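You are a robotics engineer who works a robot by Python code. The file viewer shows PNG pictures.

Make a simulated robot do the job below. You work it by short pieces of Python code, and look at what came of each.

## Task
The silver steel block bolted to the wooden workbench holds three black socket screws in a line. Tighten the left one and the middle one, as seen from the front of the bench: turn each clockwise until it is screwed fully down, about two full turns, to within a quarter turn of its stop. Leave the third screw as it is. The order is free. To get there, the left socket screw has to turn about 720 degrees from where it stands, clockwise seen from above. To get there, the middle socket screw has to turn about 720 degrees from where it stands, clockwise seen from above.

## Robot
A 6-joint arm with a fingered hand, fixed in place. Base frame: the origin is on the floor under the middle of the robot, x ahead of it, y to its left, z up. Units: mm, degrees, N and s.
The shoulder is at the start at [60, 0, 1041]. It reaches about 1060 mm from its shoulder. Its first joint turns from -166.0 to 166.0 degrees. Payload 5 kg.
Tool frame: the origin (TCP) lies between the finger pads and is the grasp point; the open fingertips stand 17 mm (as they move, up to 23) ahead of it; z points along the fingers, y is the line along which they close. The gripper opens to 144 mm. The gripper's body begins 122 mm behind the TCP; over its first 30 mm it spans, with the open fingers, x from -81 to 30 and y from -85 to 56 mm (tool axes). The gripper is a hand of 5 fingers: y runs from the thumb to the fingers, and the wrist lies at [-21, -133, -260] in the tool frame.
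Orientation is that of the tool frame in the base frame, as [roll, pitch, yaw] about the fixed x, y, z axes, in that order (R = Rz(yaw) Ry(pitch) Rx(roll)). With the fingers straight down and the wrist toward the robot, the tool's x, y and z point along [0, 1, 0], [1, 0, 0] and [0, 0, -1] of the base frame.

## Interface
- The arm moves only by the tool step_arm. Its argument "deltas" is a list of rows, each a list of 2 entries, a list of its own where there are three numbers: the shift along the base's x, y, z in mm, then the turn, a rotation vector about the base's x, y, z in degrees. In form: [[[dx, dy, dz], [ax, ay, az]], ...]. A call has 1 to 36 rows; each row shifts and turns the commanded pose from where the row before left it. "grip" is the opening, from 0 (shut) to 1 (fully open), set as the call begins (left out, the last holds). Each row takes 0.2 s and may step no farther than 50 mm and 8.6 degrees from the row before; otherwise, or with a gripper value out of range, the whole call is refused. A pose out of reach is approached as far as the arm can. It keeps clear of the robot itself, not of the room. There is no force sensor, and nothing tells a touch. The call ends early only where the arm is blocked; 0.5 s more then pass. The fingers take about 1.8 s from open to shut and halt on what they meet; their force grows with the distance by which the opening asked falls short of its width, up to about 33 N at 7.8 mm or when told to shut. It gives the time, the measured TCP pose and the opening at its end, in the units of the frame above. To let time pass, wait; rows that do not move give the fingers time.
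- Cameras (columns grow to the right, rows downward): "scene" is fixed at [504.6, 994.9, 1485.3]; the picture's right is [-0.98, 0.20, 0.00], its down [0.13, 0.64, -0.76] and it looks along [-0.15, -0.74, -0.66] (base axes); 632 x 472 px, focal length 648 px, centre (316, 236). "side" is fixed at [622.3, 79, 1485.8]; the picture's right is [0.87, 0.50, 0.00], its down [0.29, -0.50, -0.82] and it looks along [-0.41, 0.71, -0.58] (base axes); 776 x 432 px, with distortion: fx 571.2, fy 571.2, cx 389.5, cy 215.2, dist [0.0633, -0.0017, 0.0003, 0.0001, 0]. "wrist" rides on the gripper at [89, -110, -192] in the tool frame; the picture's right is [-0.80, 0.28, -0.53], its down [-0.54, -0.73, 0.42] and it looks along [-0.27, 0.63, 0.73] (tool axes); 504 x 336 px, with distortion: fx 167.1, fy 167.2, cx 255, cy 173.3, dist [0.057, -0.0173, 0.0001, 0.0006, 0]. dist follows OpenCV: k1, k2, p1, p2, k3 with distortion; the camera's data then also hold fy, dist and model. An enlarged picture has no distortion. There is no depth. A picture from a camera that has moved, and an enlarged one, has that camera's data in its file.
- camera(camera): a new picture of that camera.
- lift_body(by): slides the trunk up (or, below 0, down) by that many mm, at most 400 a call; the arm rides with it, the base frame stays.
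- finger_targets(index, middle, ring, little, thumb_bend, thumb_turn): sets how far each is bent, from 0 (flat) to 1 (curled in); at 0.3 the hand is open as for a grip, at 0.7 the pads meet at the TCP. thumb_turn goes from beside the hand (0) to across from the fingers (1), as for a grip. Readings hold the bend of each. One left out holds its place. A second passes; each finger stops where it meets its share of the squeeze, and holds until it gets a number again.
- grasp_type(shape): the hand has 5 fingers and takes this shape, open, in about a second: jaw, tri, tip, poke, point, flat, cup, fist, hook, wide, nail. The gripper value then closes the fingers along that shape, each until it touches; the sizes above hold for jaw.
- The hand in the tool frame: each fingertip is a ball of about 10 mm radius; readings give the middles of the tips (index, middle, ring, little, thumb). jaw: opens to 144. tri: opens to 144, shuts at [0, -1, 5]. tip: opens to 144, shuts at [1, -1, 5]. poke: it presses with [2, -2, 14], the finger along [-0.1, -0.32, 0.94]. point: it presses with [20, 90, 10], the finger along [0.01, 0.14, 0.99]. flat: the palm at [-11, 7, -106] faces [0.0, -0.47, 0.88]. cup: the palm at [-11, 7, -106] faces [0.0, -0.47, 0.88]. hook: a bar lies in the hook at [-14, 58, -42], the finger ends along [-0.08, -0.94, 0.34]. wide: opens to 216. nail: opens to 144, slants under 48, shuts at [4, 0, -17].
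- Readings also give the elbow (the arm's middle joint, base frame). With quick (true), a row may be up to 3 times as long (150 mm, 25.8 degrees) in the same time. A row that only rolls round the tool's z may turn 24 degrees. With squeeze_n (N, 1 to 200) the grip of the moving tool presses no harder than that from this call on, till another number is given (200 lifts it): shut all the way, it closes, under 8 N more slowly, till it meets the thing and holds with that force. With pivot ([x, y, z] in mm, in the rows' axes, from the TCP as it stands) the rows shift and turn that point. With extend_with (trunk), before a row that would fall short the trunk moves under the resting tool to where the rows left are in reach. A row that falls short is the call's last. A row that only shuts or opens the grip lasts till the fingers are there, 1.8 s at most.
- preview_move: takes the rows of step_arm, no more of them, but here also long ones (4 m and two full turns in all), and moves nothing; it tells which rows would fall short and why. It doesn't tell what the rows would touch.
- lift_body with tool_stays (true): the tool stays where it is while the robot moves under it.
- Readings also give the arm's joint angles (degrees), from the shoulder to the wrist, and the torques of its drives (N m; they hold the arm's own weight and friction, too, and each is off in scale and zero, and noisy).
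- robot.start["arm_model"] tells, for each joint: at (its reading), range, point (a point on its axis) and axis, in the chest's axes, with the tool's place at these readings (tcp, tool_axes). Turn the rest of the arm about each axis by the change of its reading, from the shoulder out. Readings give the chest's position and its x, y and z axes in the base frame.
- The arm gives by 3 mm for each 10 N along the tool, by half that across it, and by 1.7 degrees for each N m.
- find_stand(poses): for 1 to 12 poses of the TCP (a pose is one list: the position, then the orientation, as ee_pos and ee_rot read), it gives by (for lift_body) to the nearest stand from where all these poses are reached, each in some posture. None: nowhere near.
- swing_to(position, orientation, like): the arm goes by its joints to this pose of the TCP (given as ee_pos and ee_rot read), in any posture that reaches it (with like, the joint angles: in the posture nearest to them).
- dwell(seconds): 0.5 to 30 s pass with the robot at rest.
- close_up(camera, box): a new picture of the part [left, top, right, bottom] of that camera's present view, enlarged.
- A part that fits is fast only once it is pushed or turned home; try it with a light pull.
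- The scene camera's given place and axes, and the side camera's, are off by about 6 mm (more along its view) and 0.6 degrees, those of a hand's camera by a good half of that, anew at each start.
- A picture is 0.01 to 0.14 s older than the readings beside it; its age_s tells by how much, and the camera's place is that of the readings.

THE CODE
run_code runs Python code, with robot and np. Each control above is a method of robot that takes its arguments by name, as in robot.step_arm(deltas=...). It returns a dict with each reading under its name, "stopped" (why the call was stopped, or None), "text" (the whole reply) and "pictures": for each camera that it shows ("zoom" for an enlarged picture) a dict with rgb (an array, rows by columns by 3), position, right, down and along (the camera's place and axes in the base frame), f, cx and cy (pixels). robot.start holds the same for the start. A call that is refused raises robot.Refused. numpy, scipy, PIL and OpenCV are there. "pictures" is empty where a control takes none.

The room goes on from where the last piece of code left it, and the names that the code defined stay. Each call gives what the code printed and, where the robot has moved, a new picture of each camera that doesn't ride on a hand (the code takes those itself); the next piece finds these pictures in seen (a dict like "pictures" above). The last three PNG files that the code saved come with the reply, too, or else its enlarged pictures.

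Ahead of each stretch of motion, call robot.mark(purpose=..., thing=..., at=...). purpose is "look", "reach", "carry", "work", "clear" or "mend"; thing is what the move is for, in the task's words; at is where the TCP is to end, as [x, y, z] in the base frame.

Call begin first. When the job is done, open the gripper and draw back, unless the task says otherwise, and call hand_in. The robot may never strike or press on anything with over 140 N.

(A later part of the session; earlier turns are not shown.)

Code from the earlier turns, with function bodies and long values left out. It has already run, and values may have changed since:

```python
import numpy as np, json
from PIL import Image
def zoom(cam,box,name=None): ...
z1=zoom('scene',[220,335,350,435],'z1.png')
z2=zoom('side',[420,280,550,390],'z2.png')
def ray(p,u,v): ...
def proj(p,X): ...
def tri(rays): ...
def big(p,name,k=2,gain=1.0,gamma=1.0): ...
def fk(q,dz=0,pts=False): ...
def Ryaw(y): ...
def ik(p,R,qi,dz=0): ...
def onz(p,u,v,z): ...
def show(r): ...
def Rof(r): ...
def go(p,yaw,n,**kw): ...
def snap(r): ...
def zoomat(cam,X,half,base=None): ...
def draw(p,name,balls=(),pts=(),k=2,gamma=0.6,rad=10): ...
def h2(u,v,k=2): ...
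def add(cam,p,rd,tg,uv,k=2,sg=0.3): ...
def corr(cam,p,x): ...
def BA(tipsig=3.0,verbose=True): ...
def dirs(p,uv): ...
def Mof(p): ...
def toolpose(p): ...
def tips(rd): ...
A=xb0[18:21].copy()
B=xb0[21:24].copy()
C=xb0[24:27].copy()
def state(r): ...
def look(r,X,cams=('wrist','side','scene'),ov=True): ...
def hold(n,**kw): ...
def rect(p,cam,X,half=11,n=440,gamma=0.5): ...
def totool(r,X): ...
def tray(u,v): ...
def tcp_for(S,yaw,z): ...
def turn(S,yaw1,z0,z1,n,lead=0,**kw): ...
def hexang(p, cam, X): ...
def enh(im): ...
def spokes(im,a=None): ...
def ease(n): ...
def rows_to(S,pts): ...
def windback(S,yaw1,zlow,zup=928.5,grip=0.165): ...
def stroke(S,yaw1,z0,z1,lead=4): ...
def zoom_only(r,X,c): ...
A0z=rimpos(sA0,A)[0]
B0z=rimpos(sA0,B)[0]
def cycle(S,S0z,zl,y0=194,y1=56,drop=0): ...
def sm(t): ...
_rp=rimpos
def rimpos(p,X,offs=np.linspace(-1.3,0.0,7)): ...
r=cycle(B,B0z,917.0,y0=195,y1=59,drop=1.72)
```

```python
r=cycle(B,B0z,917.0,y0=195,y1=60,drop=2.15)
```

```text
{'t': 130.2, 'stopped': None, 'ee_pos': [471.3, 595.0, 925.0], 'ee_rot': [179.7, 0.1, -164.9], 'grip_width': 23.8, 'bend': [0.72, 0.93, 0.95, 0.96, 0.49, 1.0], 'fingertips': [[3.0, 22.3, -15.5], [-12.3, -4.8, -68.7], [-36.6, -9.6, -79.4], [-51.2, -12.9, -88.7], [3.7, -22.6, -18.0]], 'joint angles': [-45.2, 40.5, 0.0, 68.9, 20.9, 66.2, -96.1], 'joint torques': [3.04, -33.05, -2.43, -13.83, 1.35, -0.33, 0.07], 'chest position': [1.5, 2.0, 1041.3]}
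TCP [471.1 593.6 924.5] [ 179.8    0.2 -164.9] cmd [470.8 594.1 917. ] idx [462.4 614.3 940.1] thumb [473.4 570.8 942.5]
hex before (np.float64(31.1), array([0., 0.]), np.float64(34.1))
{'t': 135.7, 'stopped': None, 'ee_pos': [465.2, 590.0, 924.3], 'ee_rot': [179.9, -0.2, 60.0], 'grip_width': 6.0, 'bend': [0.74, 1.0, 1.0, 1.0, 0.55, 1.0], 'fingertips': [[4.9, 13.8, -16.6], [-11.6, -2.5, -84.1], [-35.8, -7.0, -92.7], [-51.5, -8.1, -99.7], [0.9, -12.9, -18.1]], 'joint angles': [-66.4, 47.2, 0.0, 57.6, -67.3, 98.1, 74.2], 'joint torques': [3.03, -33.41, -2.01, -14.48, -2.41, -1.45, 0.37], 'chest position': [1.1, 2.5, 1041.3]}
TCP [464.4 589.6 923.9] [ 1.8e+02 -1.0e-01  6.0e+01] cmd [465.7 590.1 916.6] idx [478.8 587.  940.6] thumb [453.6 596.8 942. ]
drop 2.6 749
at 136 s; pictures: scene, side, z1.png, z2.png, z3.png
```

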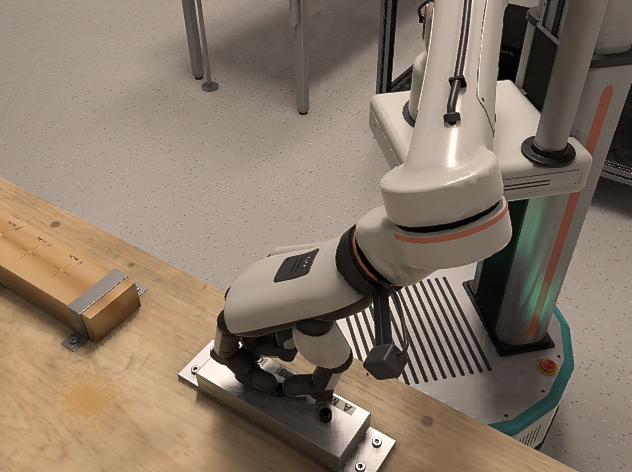

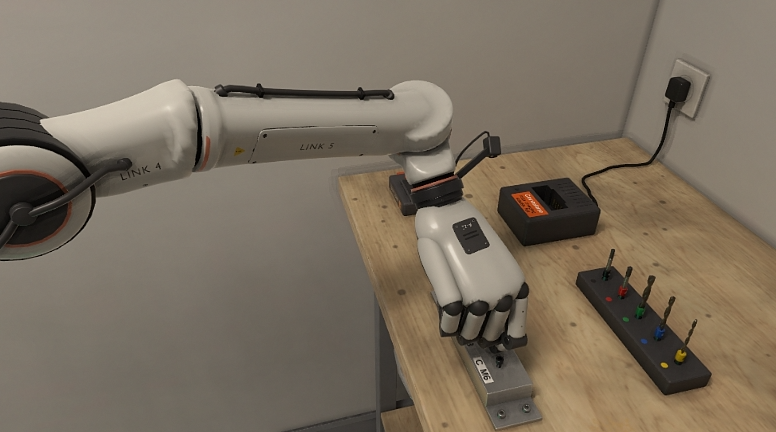

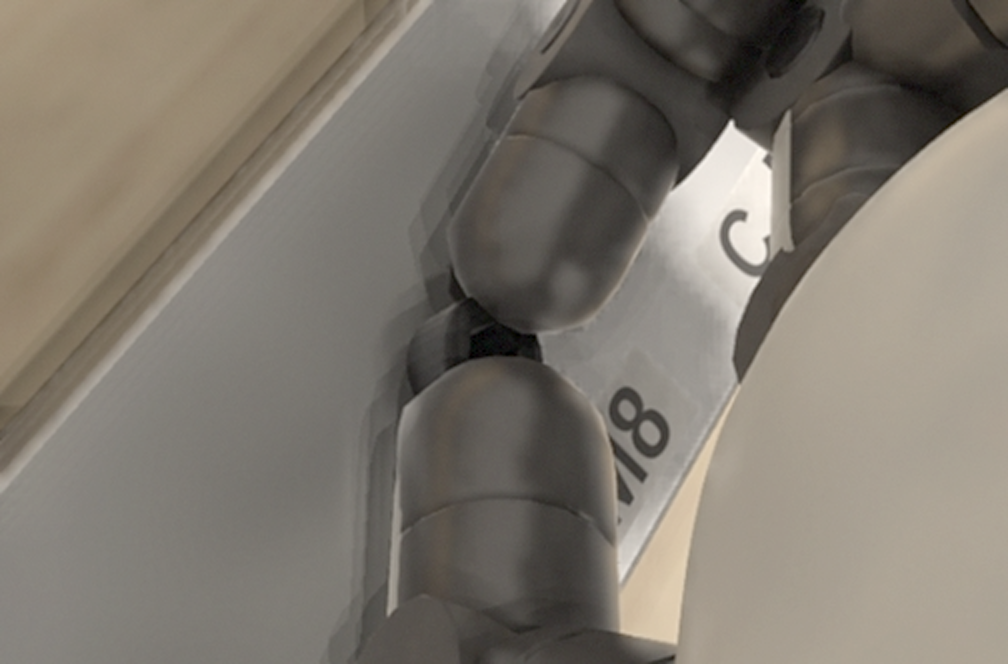

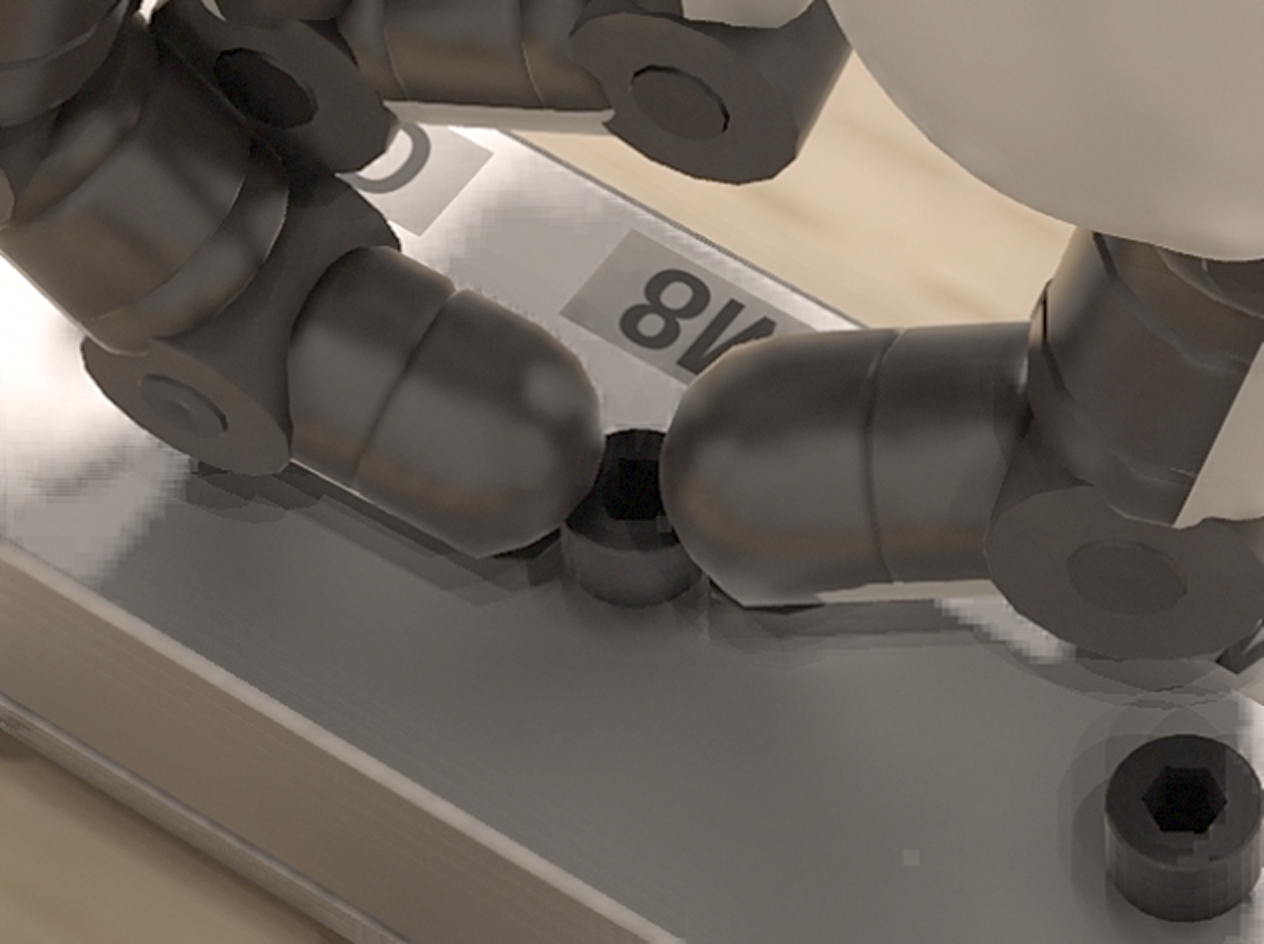

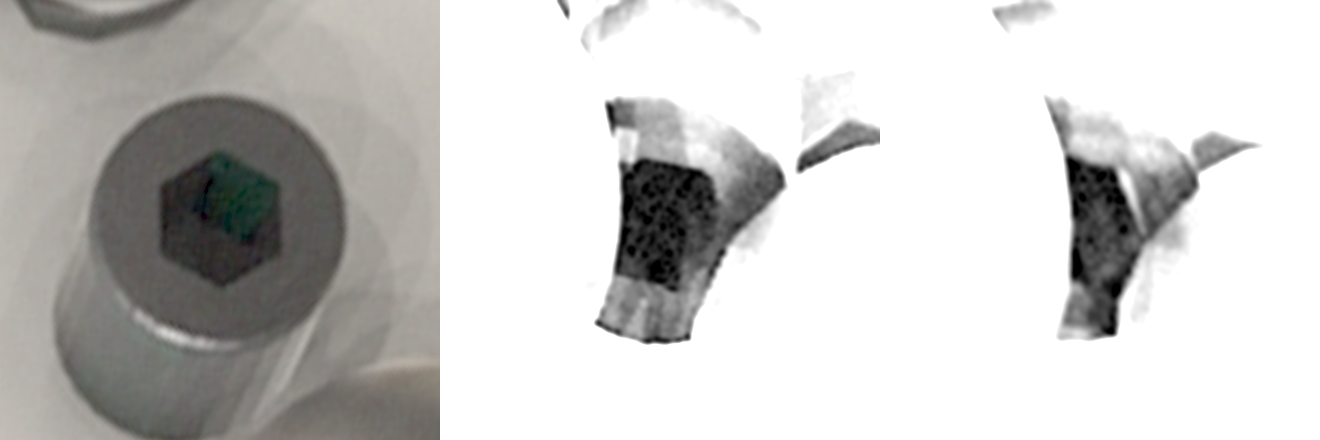

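```python
robot.mark(purpose='clear',thing='middle socket screw',at=[385,480,1120])
rows=rows_to(B,[(60,921),(60,929),(61,945),(63,968)])
r=robot.step_arm(deltas=rows,grip=0.165);show(r)
r=go([385,480,1120],85,8,grip=1.0);state(r)
f1=zoom('scene',[262,362,362,437]);f2=zoom('side',[420,280,550,390]);f3=zoom('scene',[220,335,350,435])
for nm,X,z0 in(('A',A,A0z),('B',B,B0z)):
    d=z0-_rp(f1,X-[0,0,2.5])[0]+2.5
    print(nm,'drop',round(d,2),'hex',hexang(f1,'scene',X-[0,0,2.5]))
Image.fromarray(np.vstack([z2['rgb'],f2['rgb']])).save('z1.png')
Image.fromarray(np.hstack([z1['rgb'],f3['rgb']])).save('z2.png')
Image.fromarray(np.hstack([rect(z1,'scene',C,8),rect(f3,'scene',C,8)])).save('z3.png')
```

```text
{'t': 137.7, 'stopped': None, 'ee_pos': [465.9, 589.5, 974.0], 'ee_rot': [179.9, 0.1, 62.9], 'grip_width': 24.9, 'bend': [0.72, 0.93, 0.95, 0.96, 0.49, 1.0], 'fingertips': [[4.5, 22.8, -15.9], [-13.2, -4.8, -67.5], [-34.8, -10.2, -79.5], [-51.7, -10.1, -87.7], [2.1, -24.1, -17.6]], 'joint angles': [-66.3, 44.6, 0.0, 55.1, -68.8, 101.7, 67.0], 'joint torques': [2.61, -35.92, -2.88, -15.38, -2.46, -1.39, 0.11], 'chest position': [1.3, 2.5, 1041.3]}
{'t': 139.9, 'stopped': None, 'ee_pos': [383.7, 480.1, 1125.6], 'ee_rot': [-179.8, 0.1, 84.8], 'grip_width': 135.1, 'bend': [0.31, 0.93, 0.95, 0.96, 0.32, 0.97], 'fingertips': [[-0.2, 78.5, 5.2], [-13.2, -4.8, -67.5], [-34.4, -9.7, -78.4], [-51.7, -10.1, -87.7], [0.3, -82.6, 3.2]], 'joint angles': [-67.9, 8.8, 0.0, 86.3, -62.9, 90.3, 52.7], 'joint torques': [2.86, -23.16, -2.43, -16.5, -2.38, -1.71, 0.15], 'chest position': [1.0, 1.9, 1041.2]}
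TCP [ 385.4  479.3 1124.8] [-179.8   -0.    84.8] cmd [ 385.  480. 1120.] idx [ 463.5  472.1 1119.3] thumb [ 303.1  487.1 1121.9]
A drop 2.5 hex (np.float64(44.6), array([-0., -0.]), np.float64(127.3))
B drop 2.52 hex (np.float64(45.1), array([ 0.1, -0.1]), np.float64(103.8))
at 140 s; pictures: scene, side, z1.png, z2.png, z3.png
```

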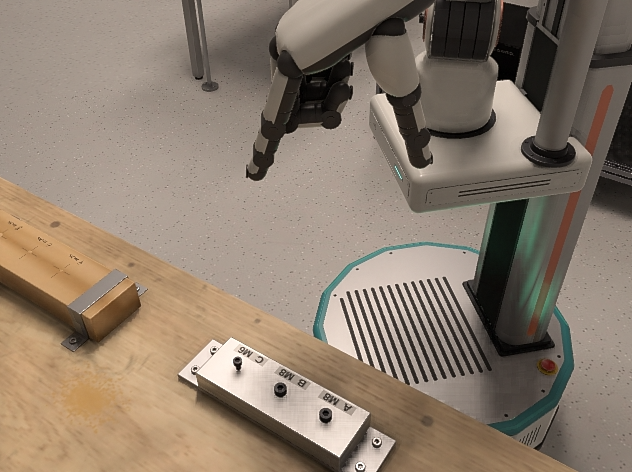

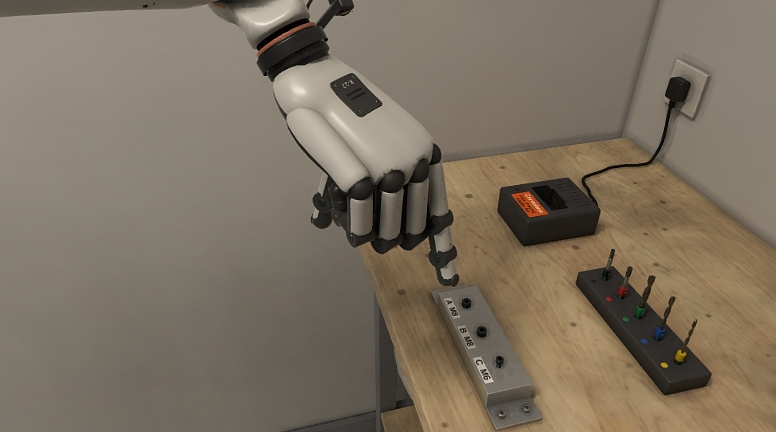

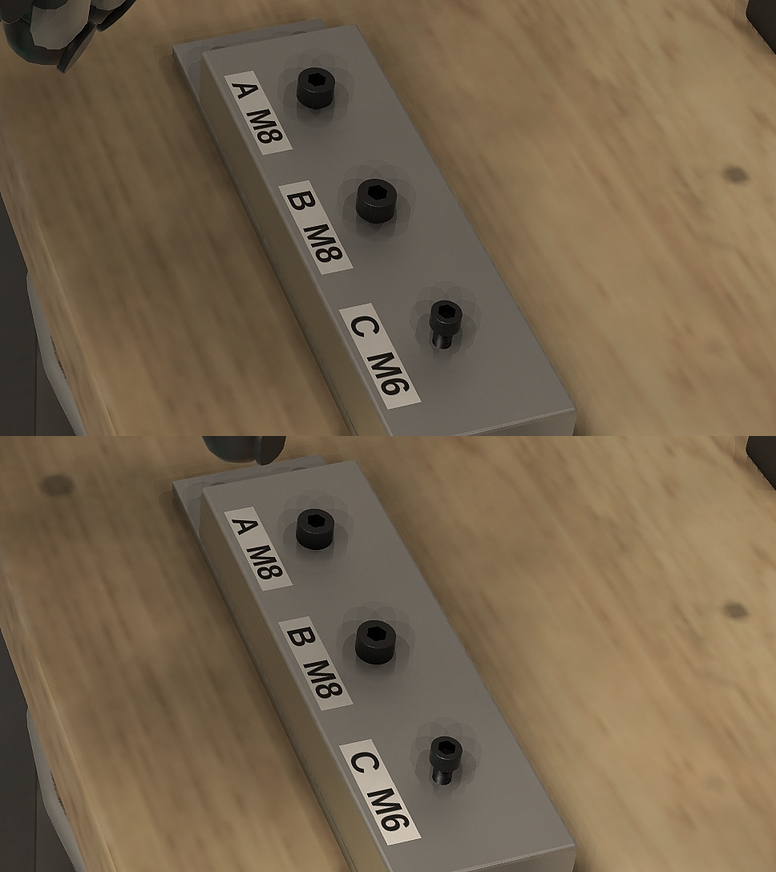

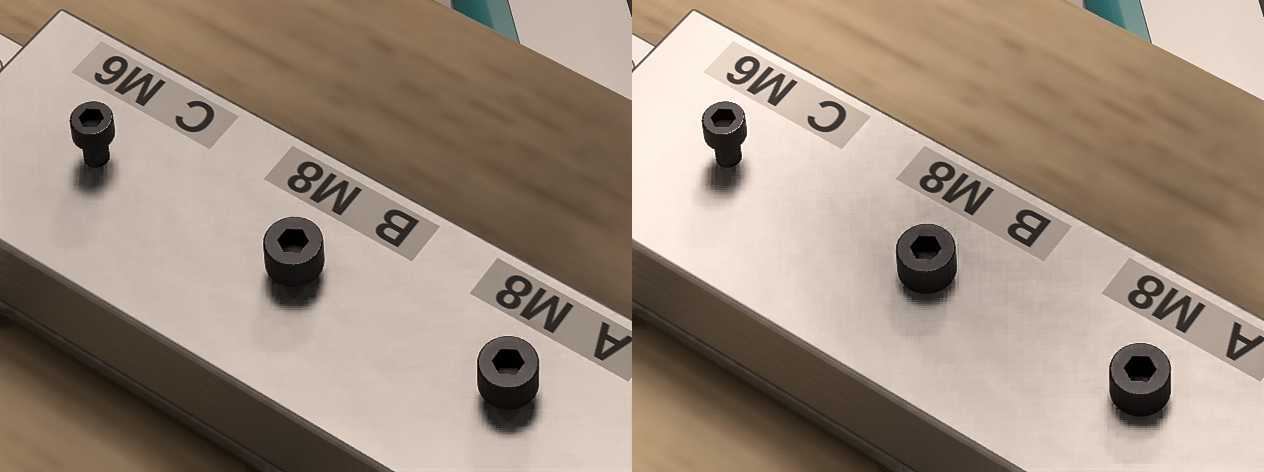

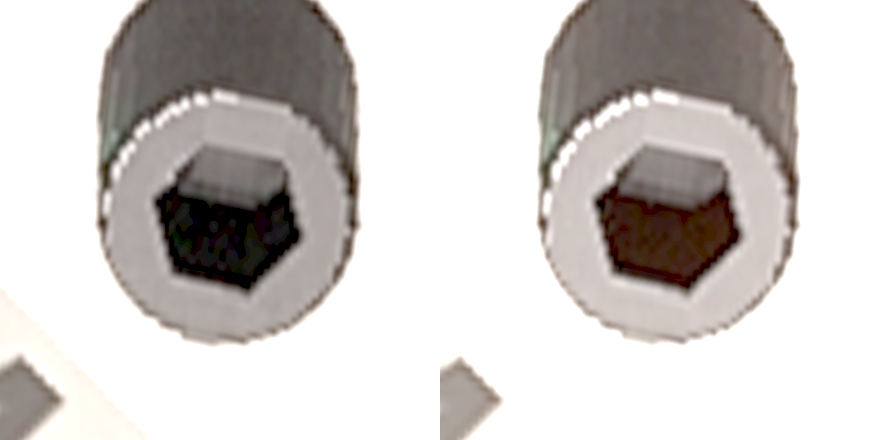

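Request:
hand_in()

```text
Handed in.
```

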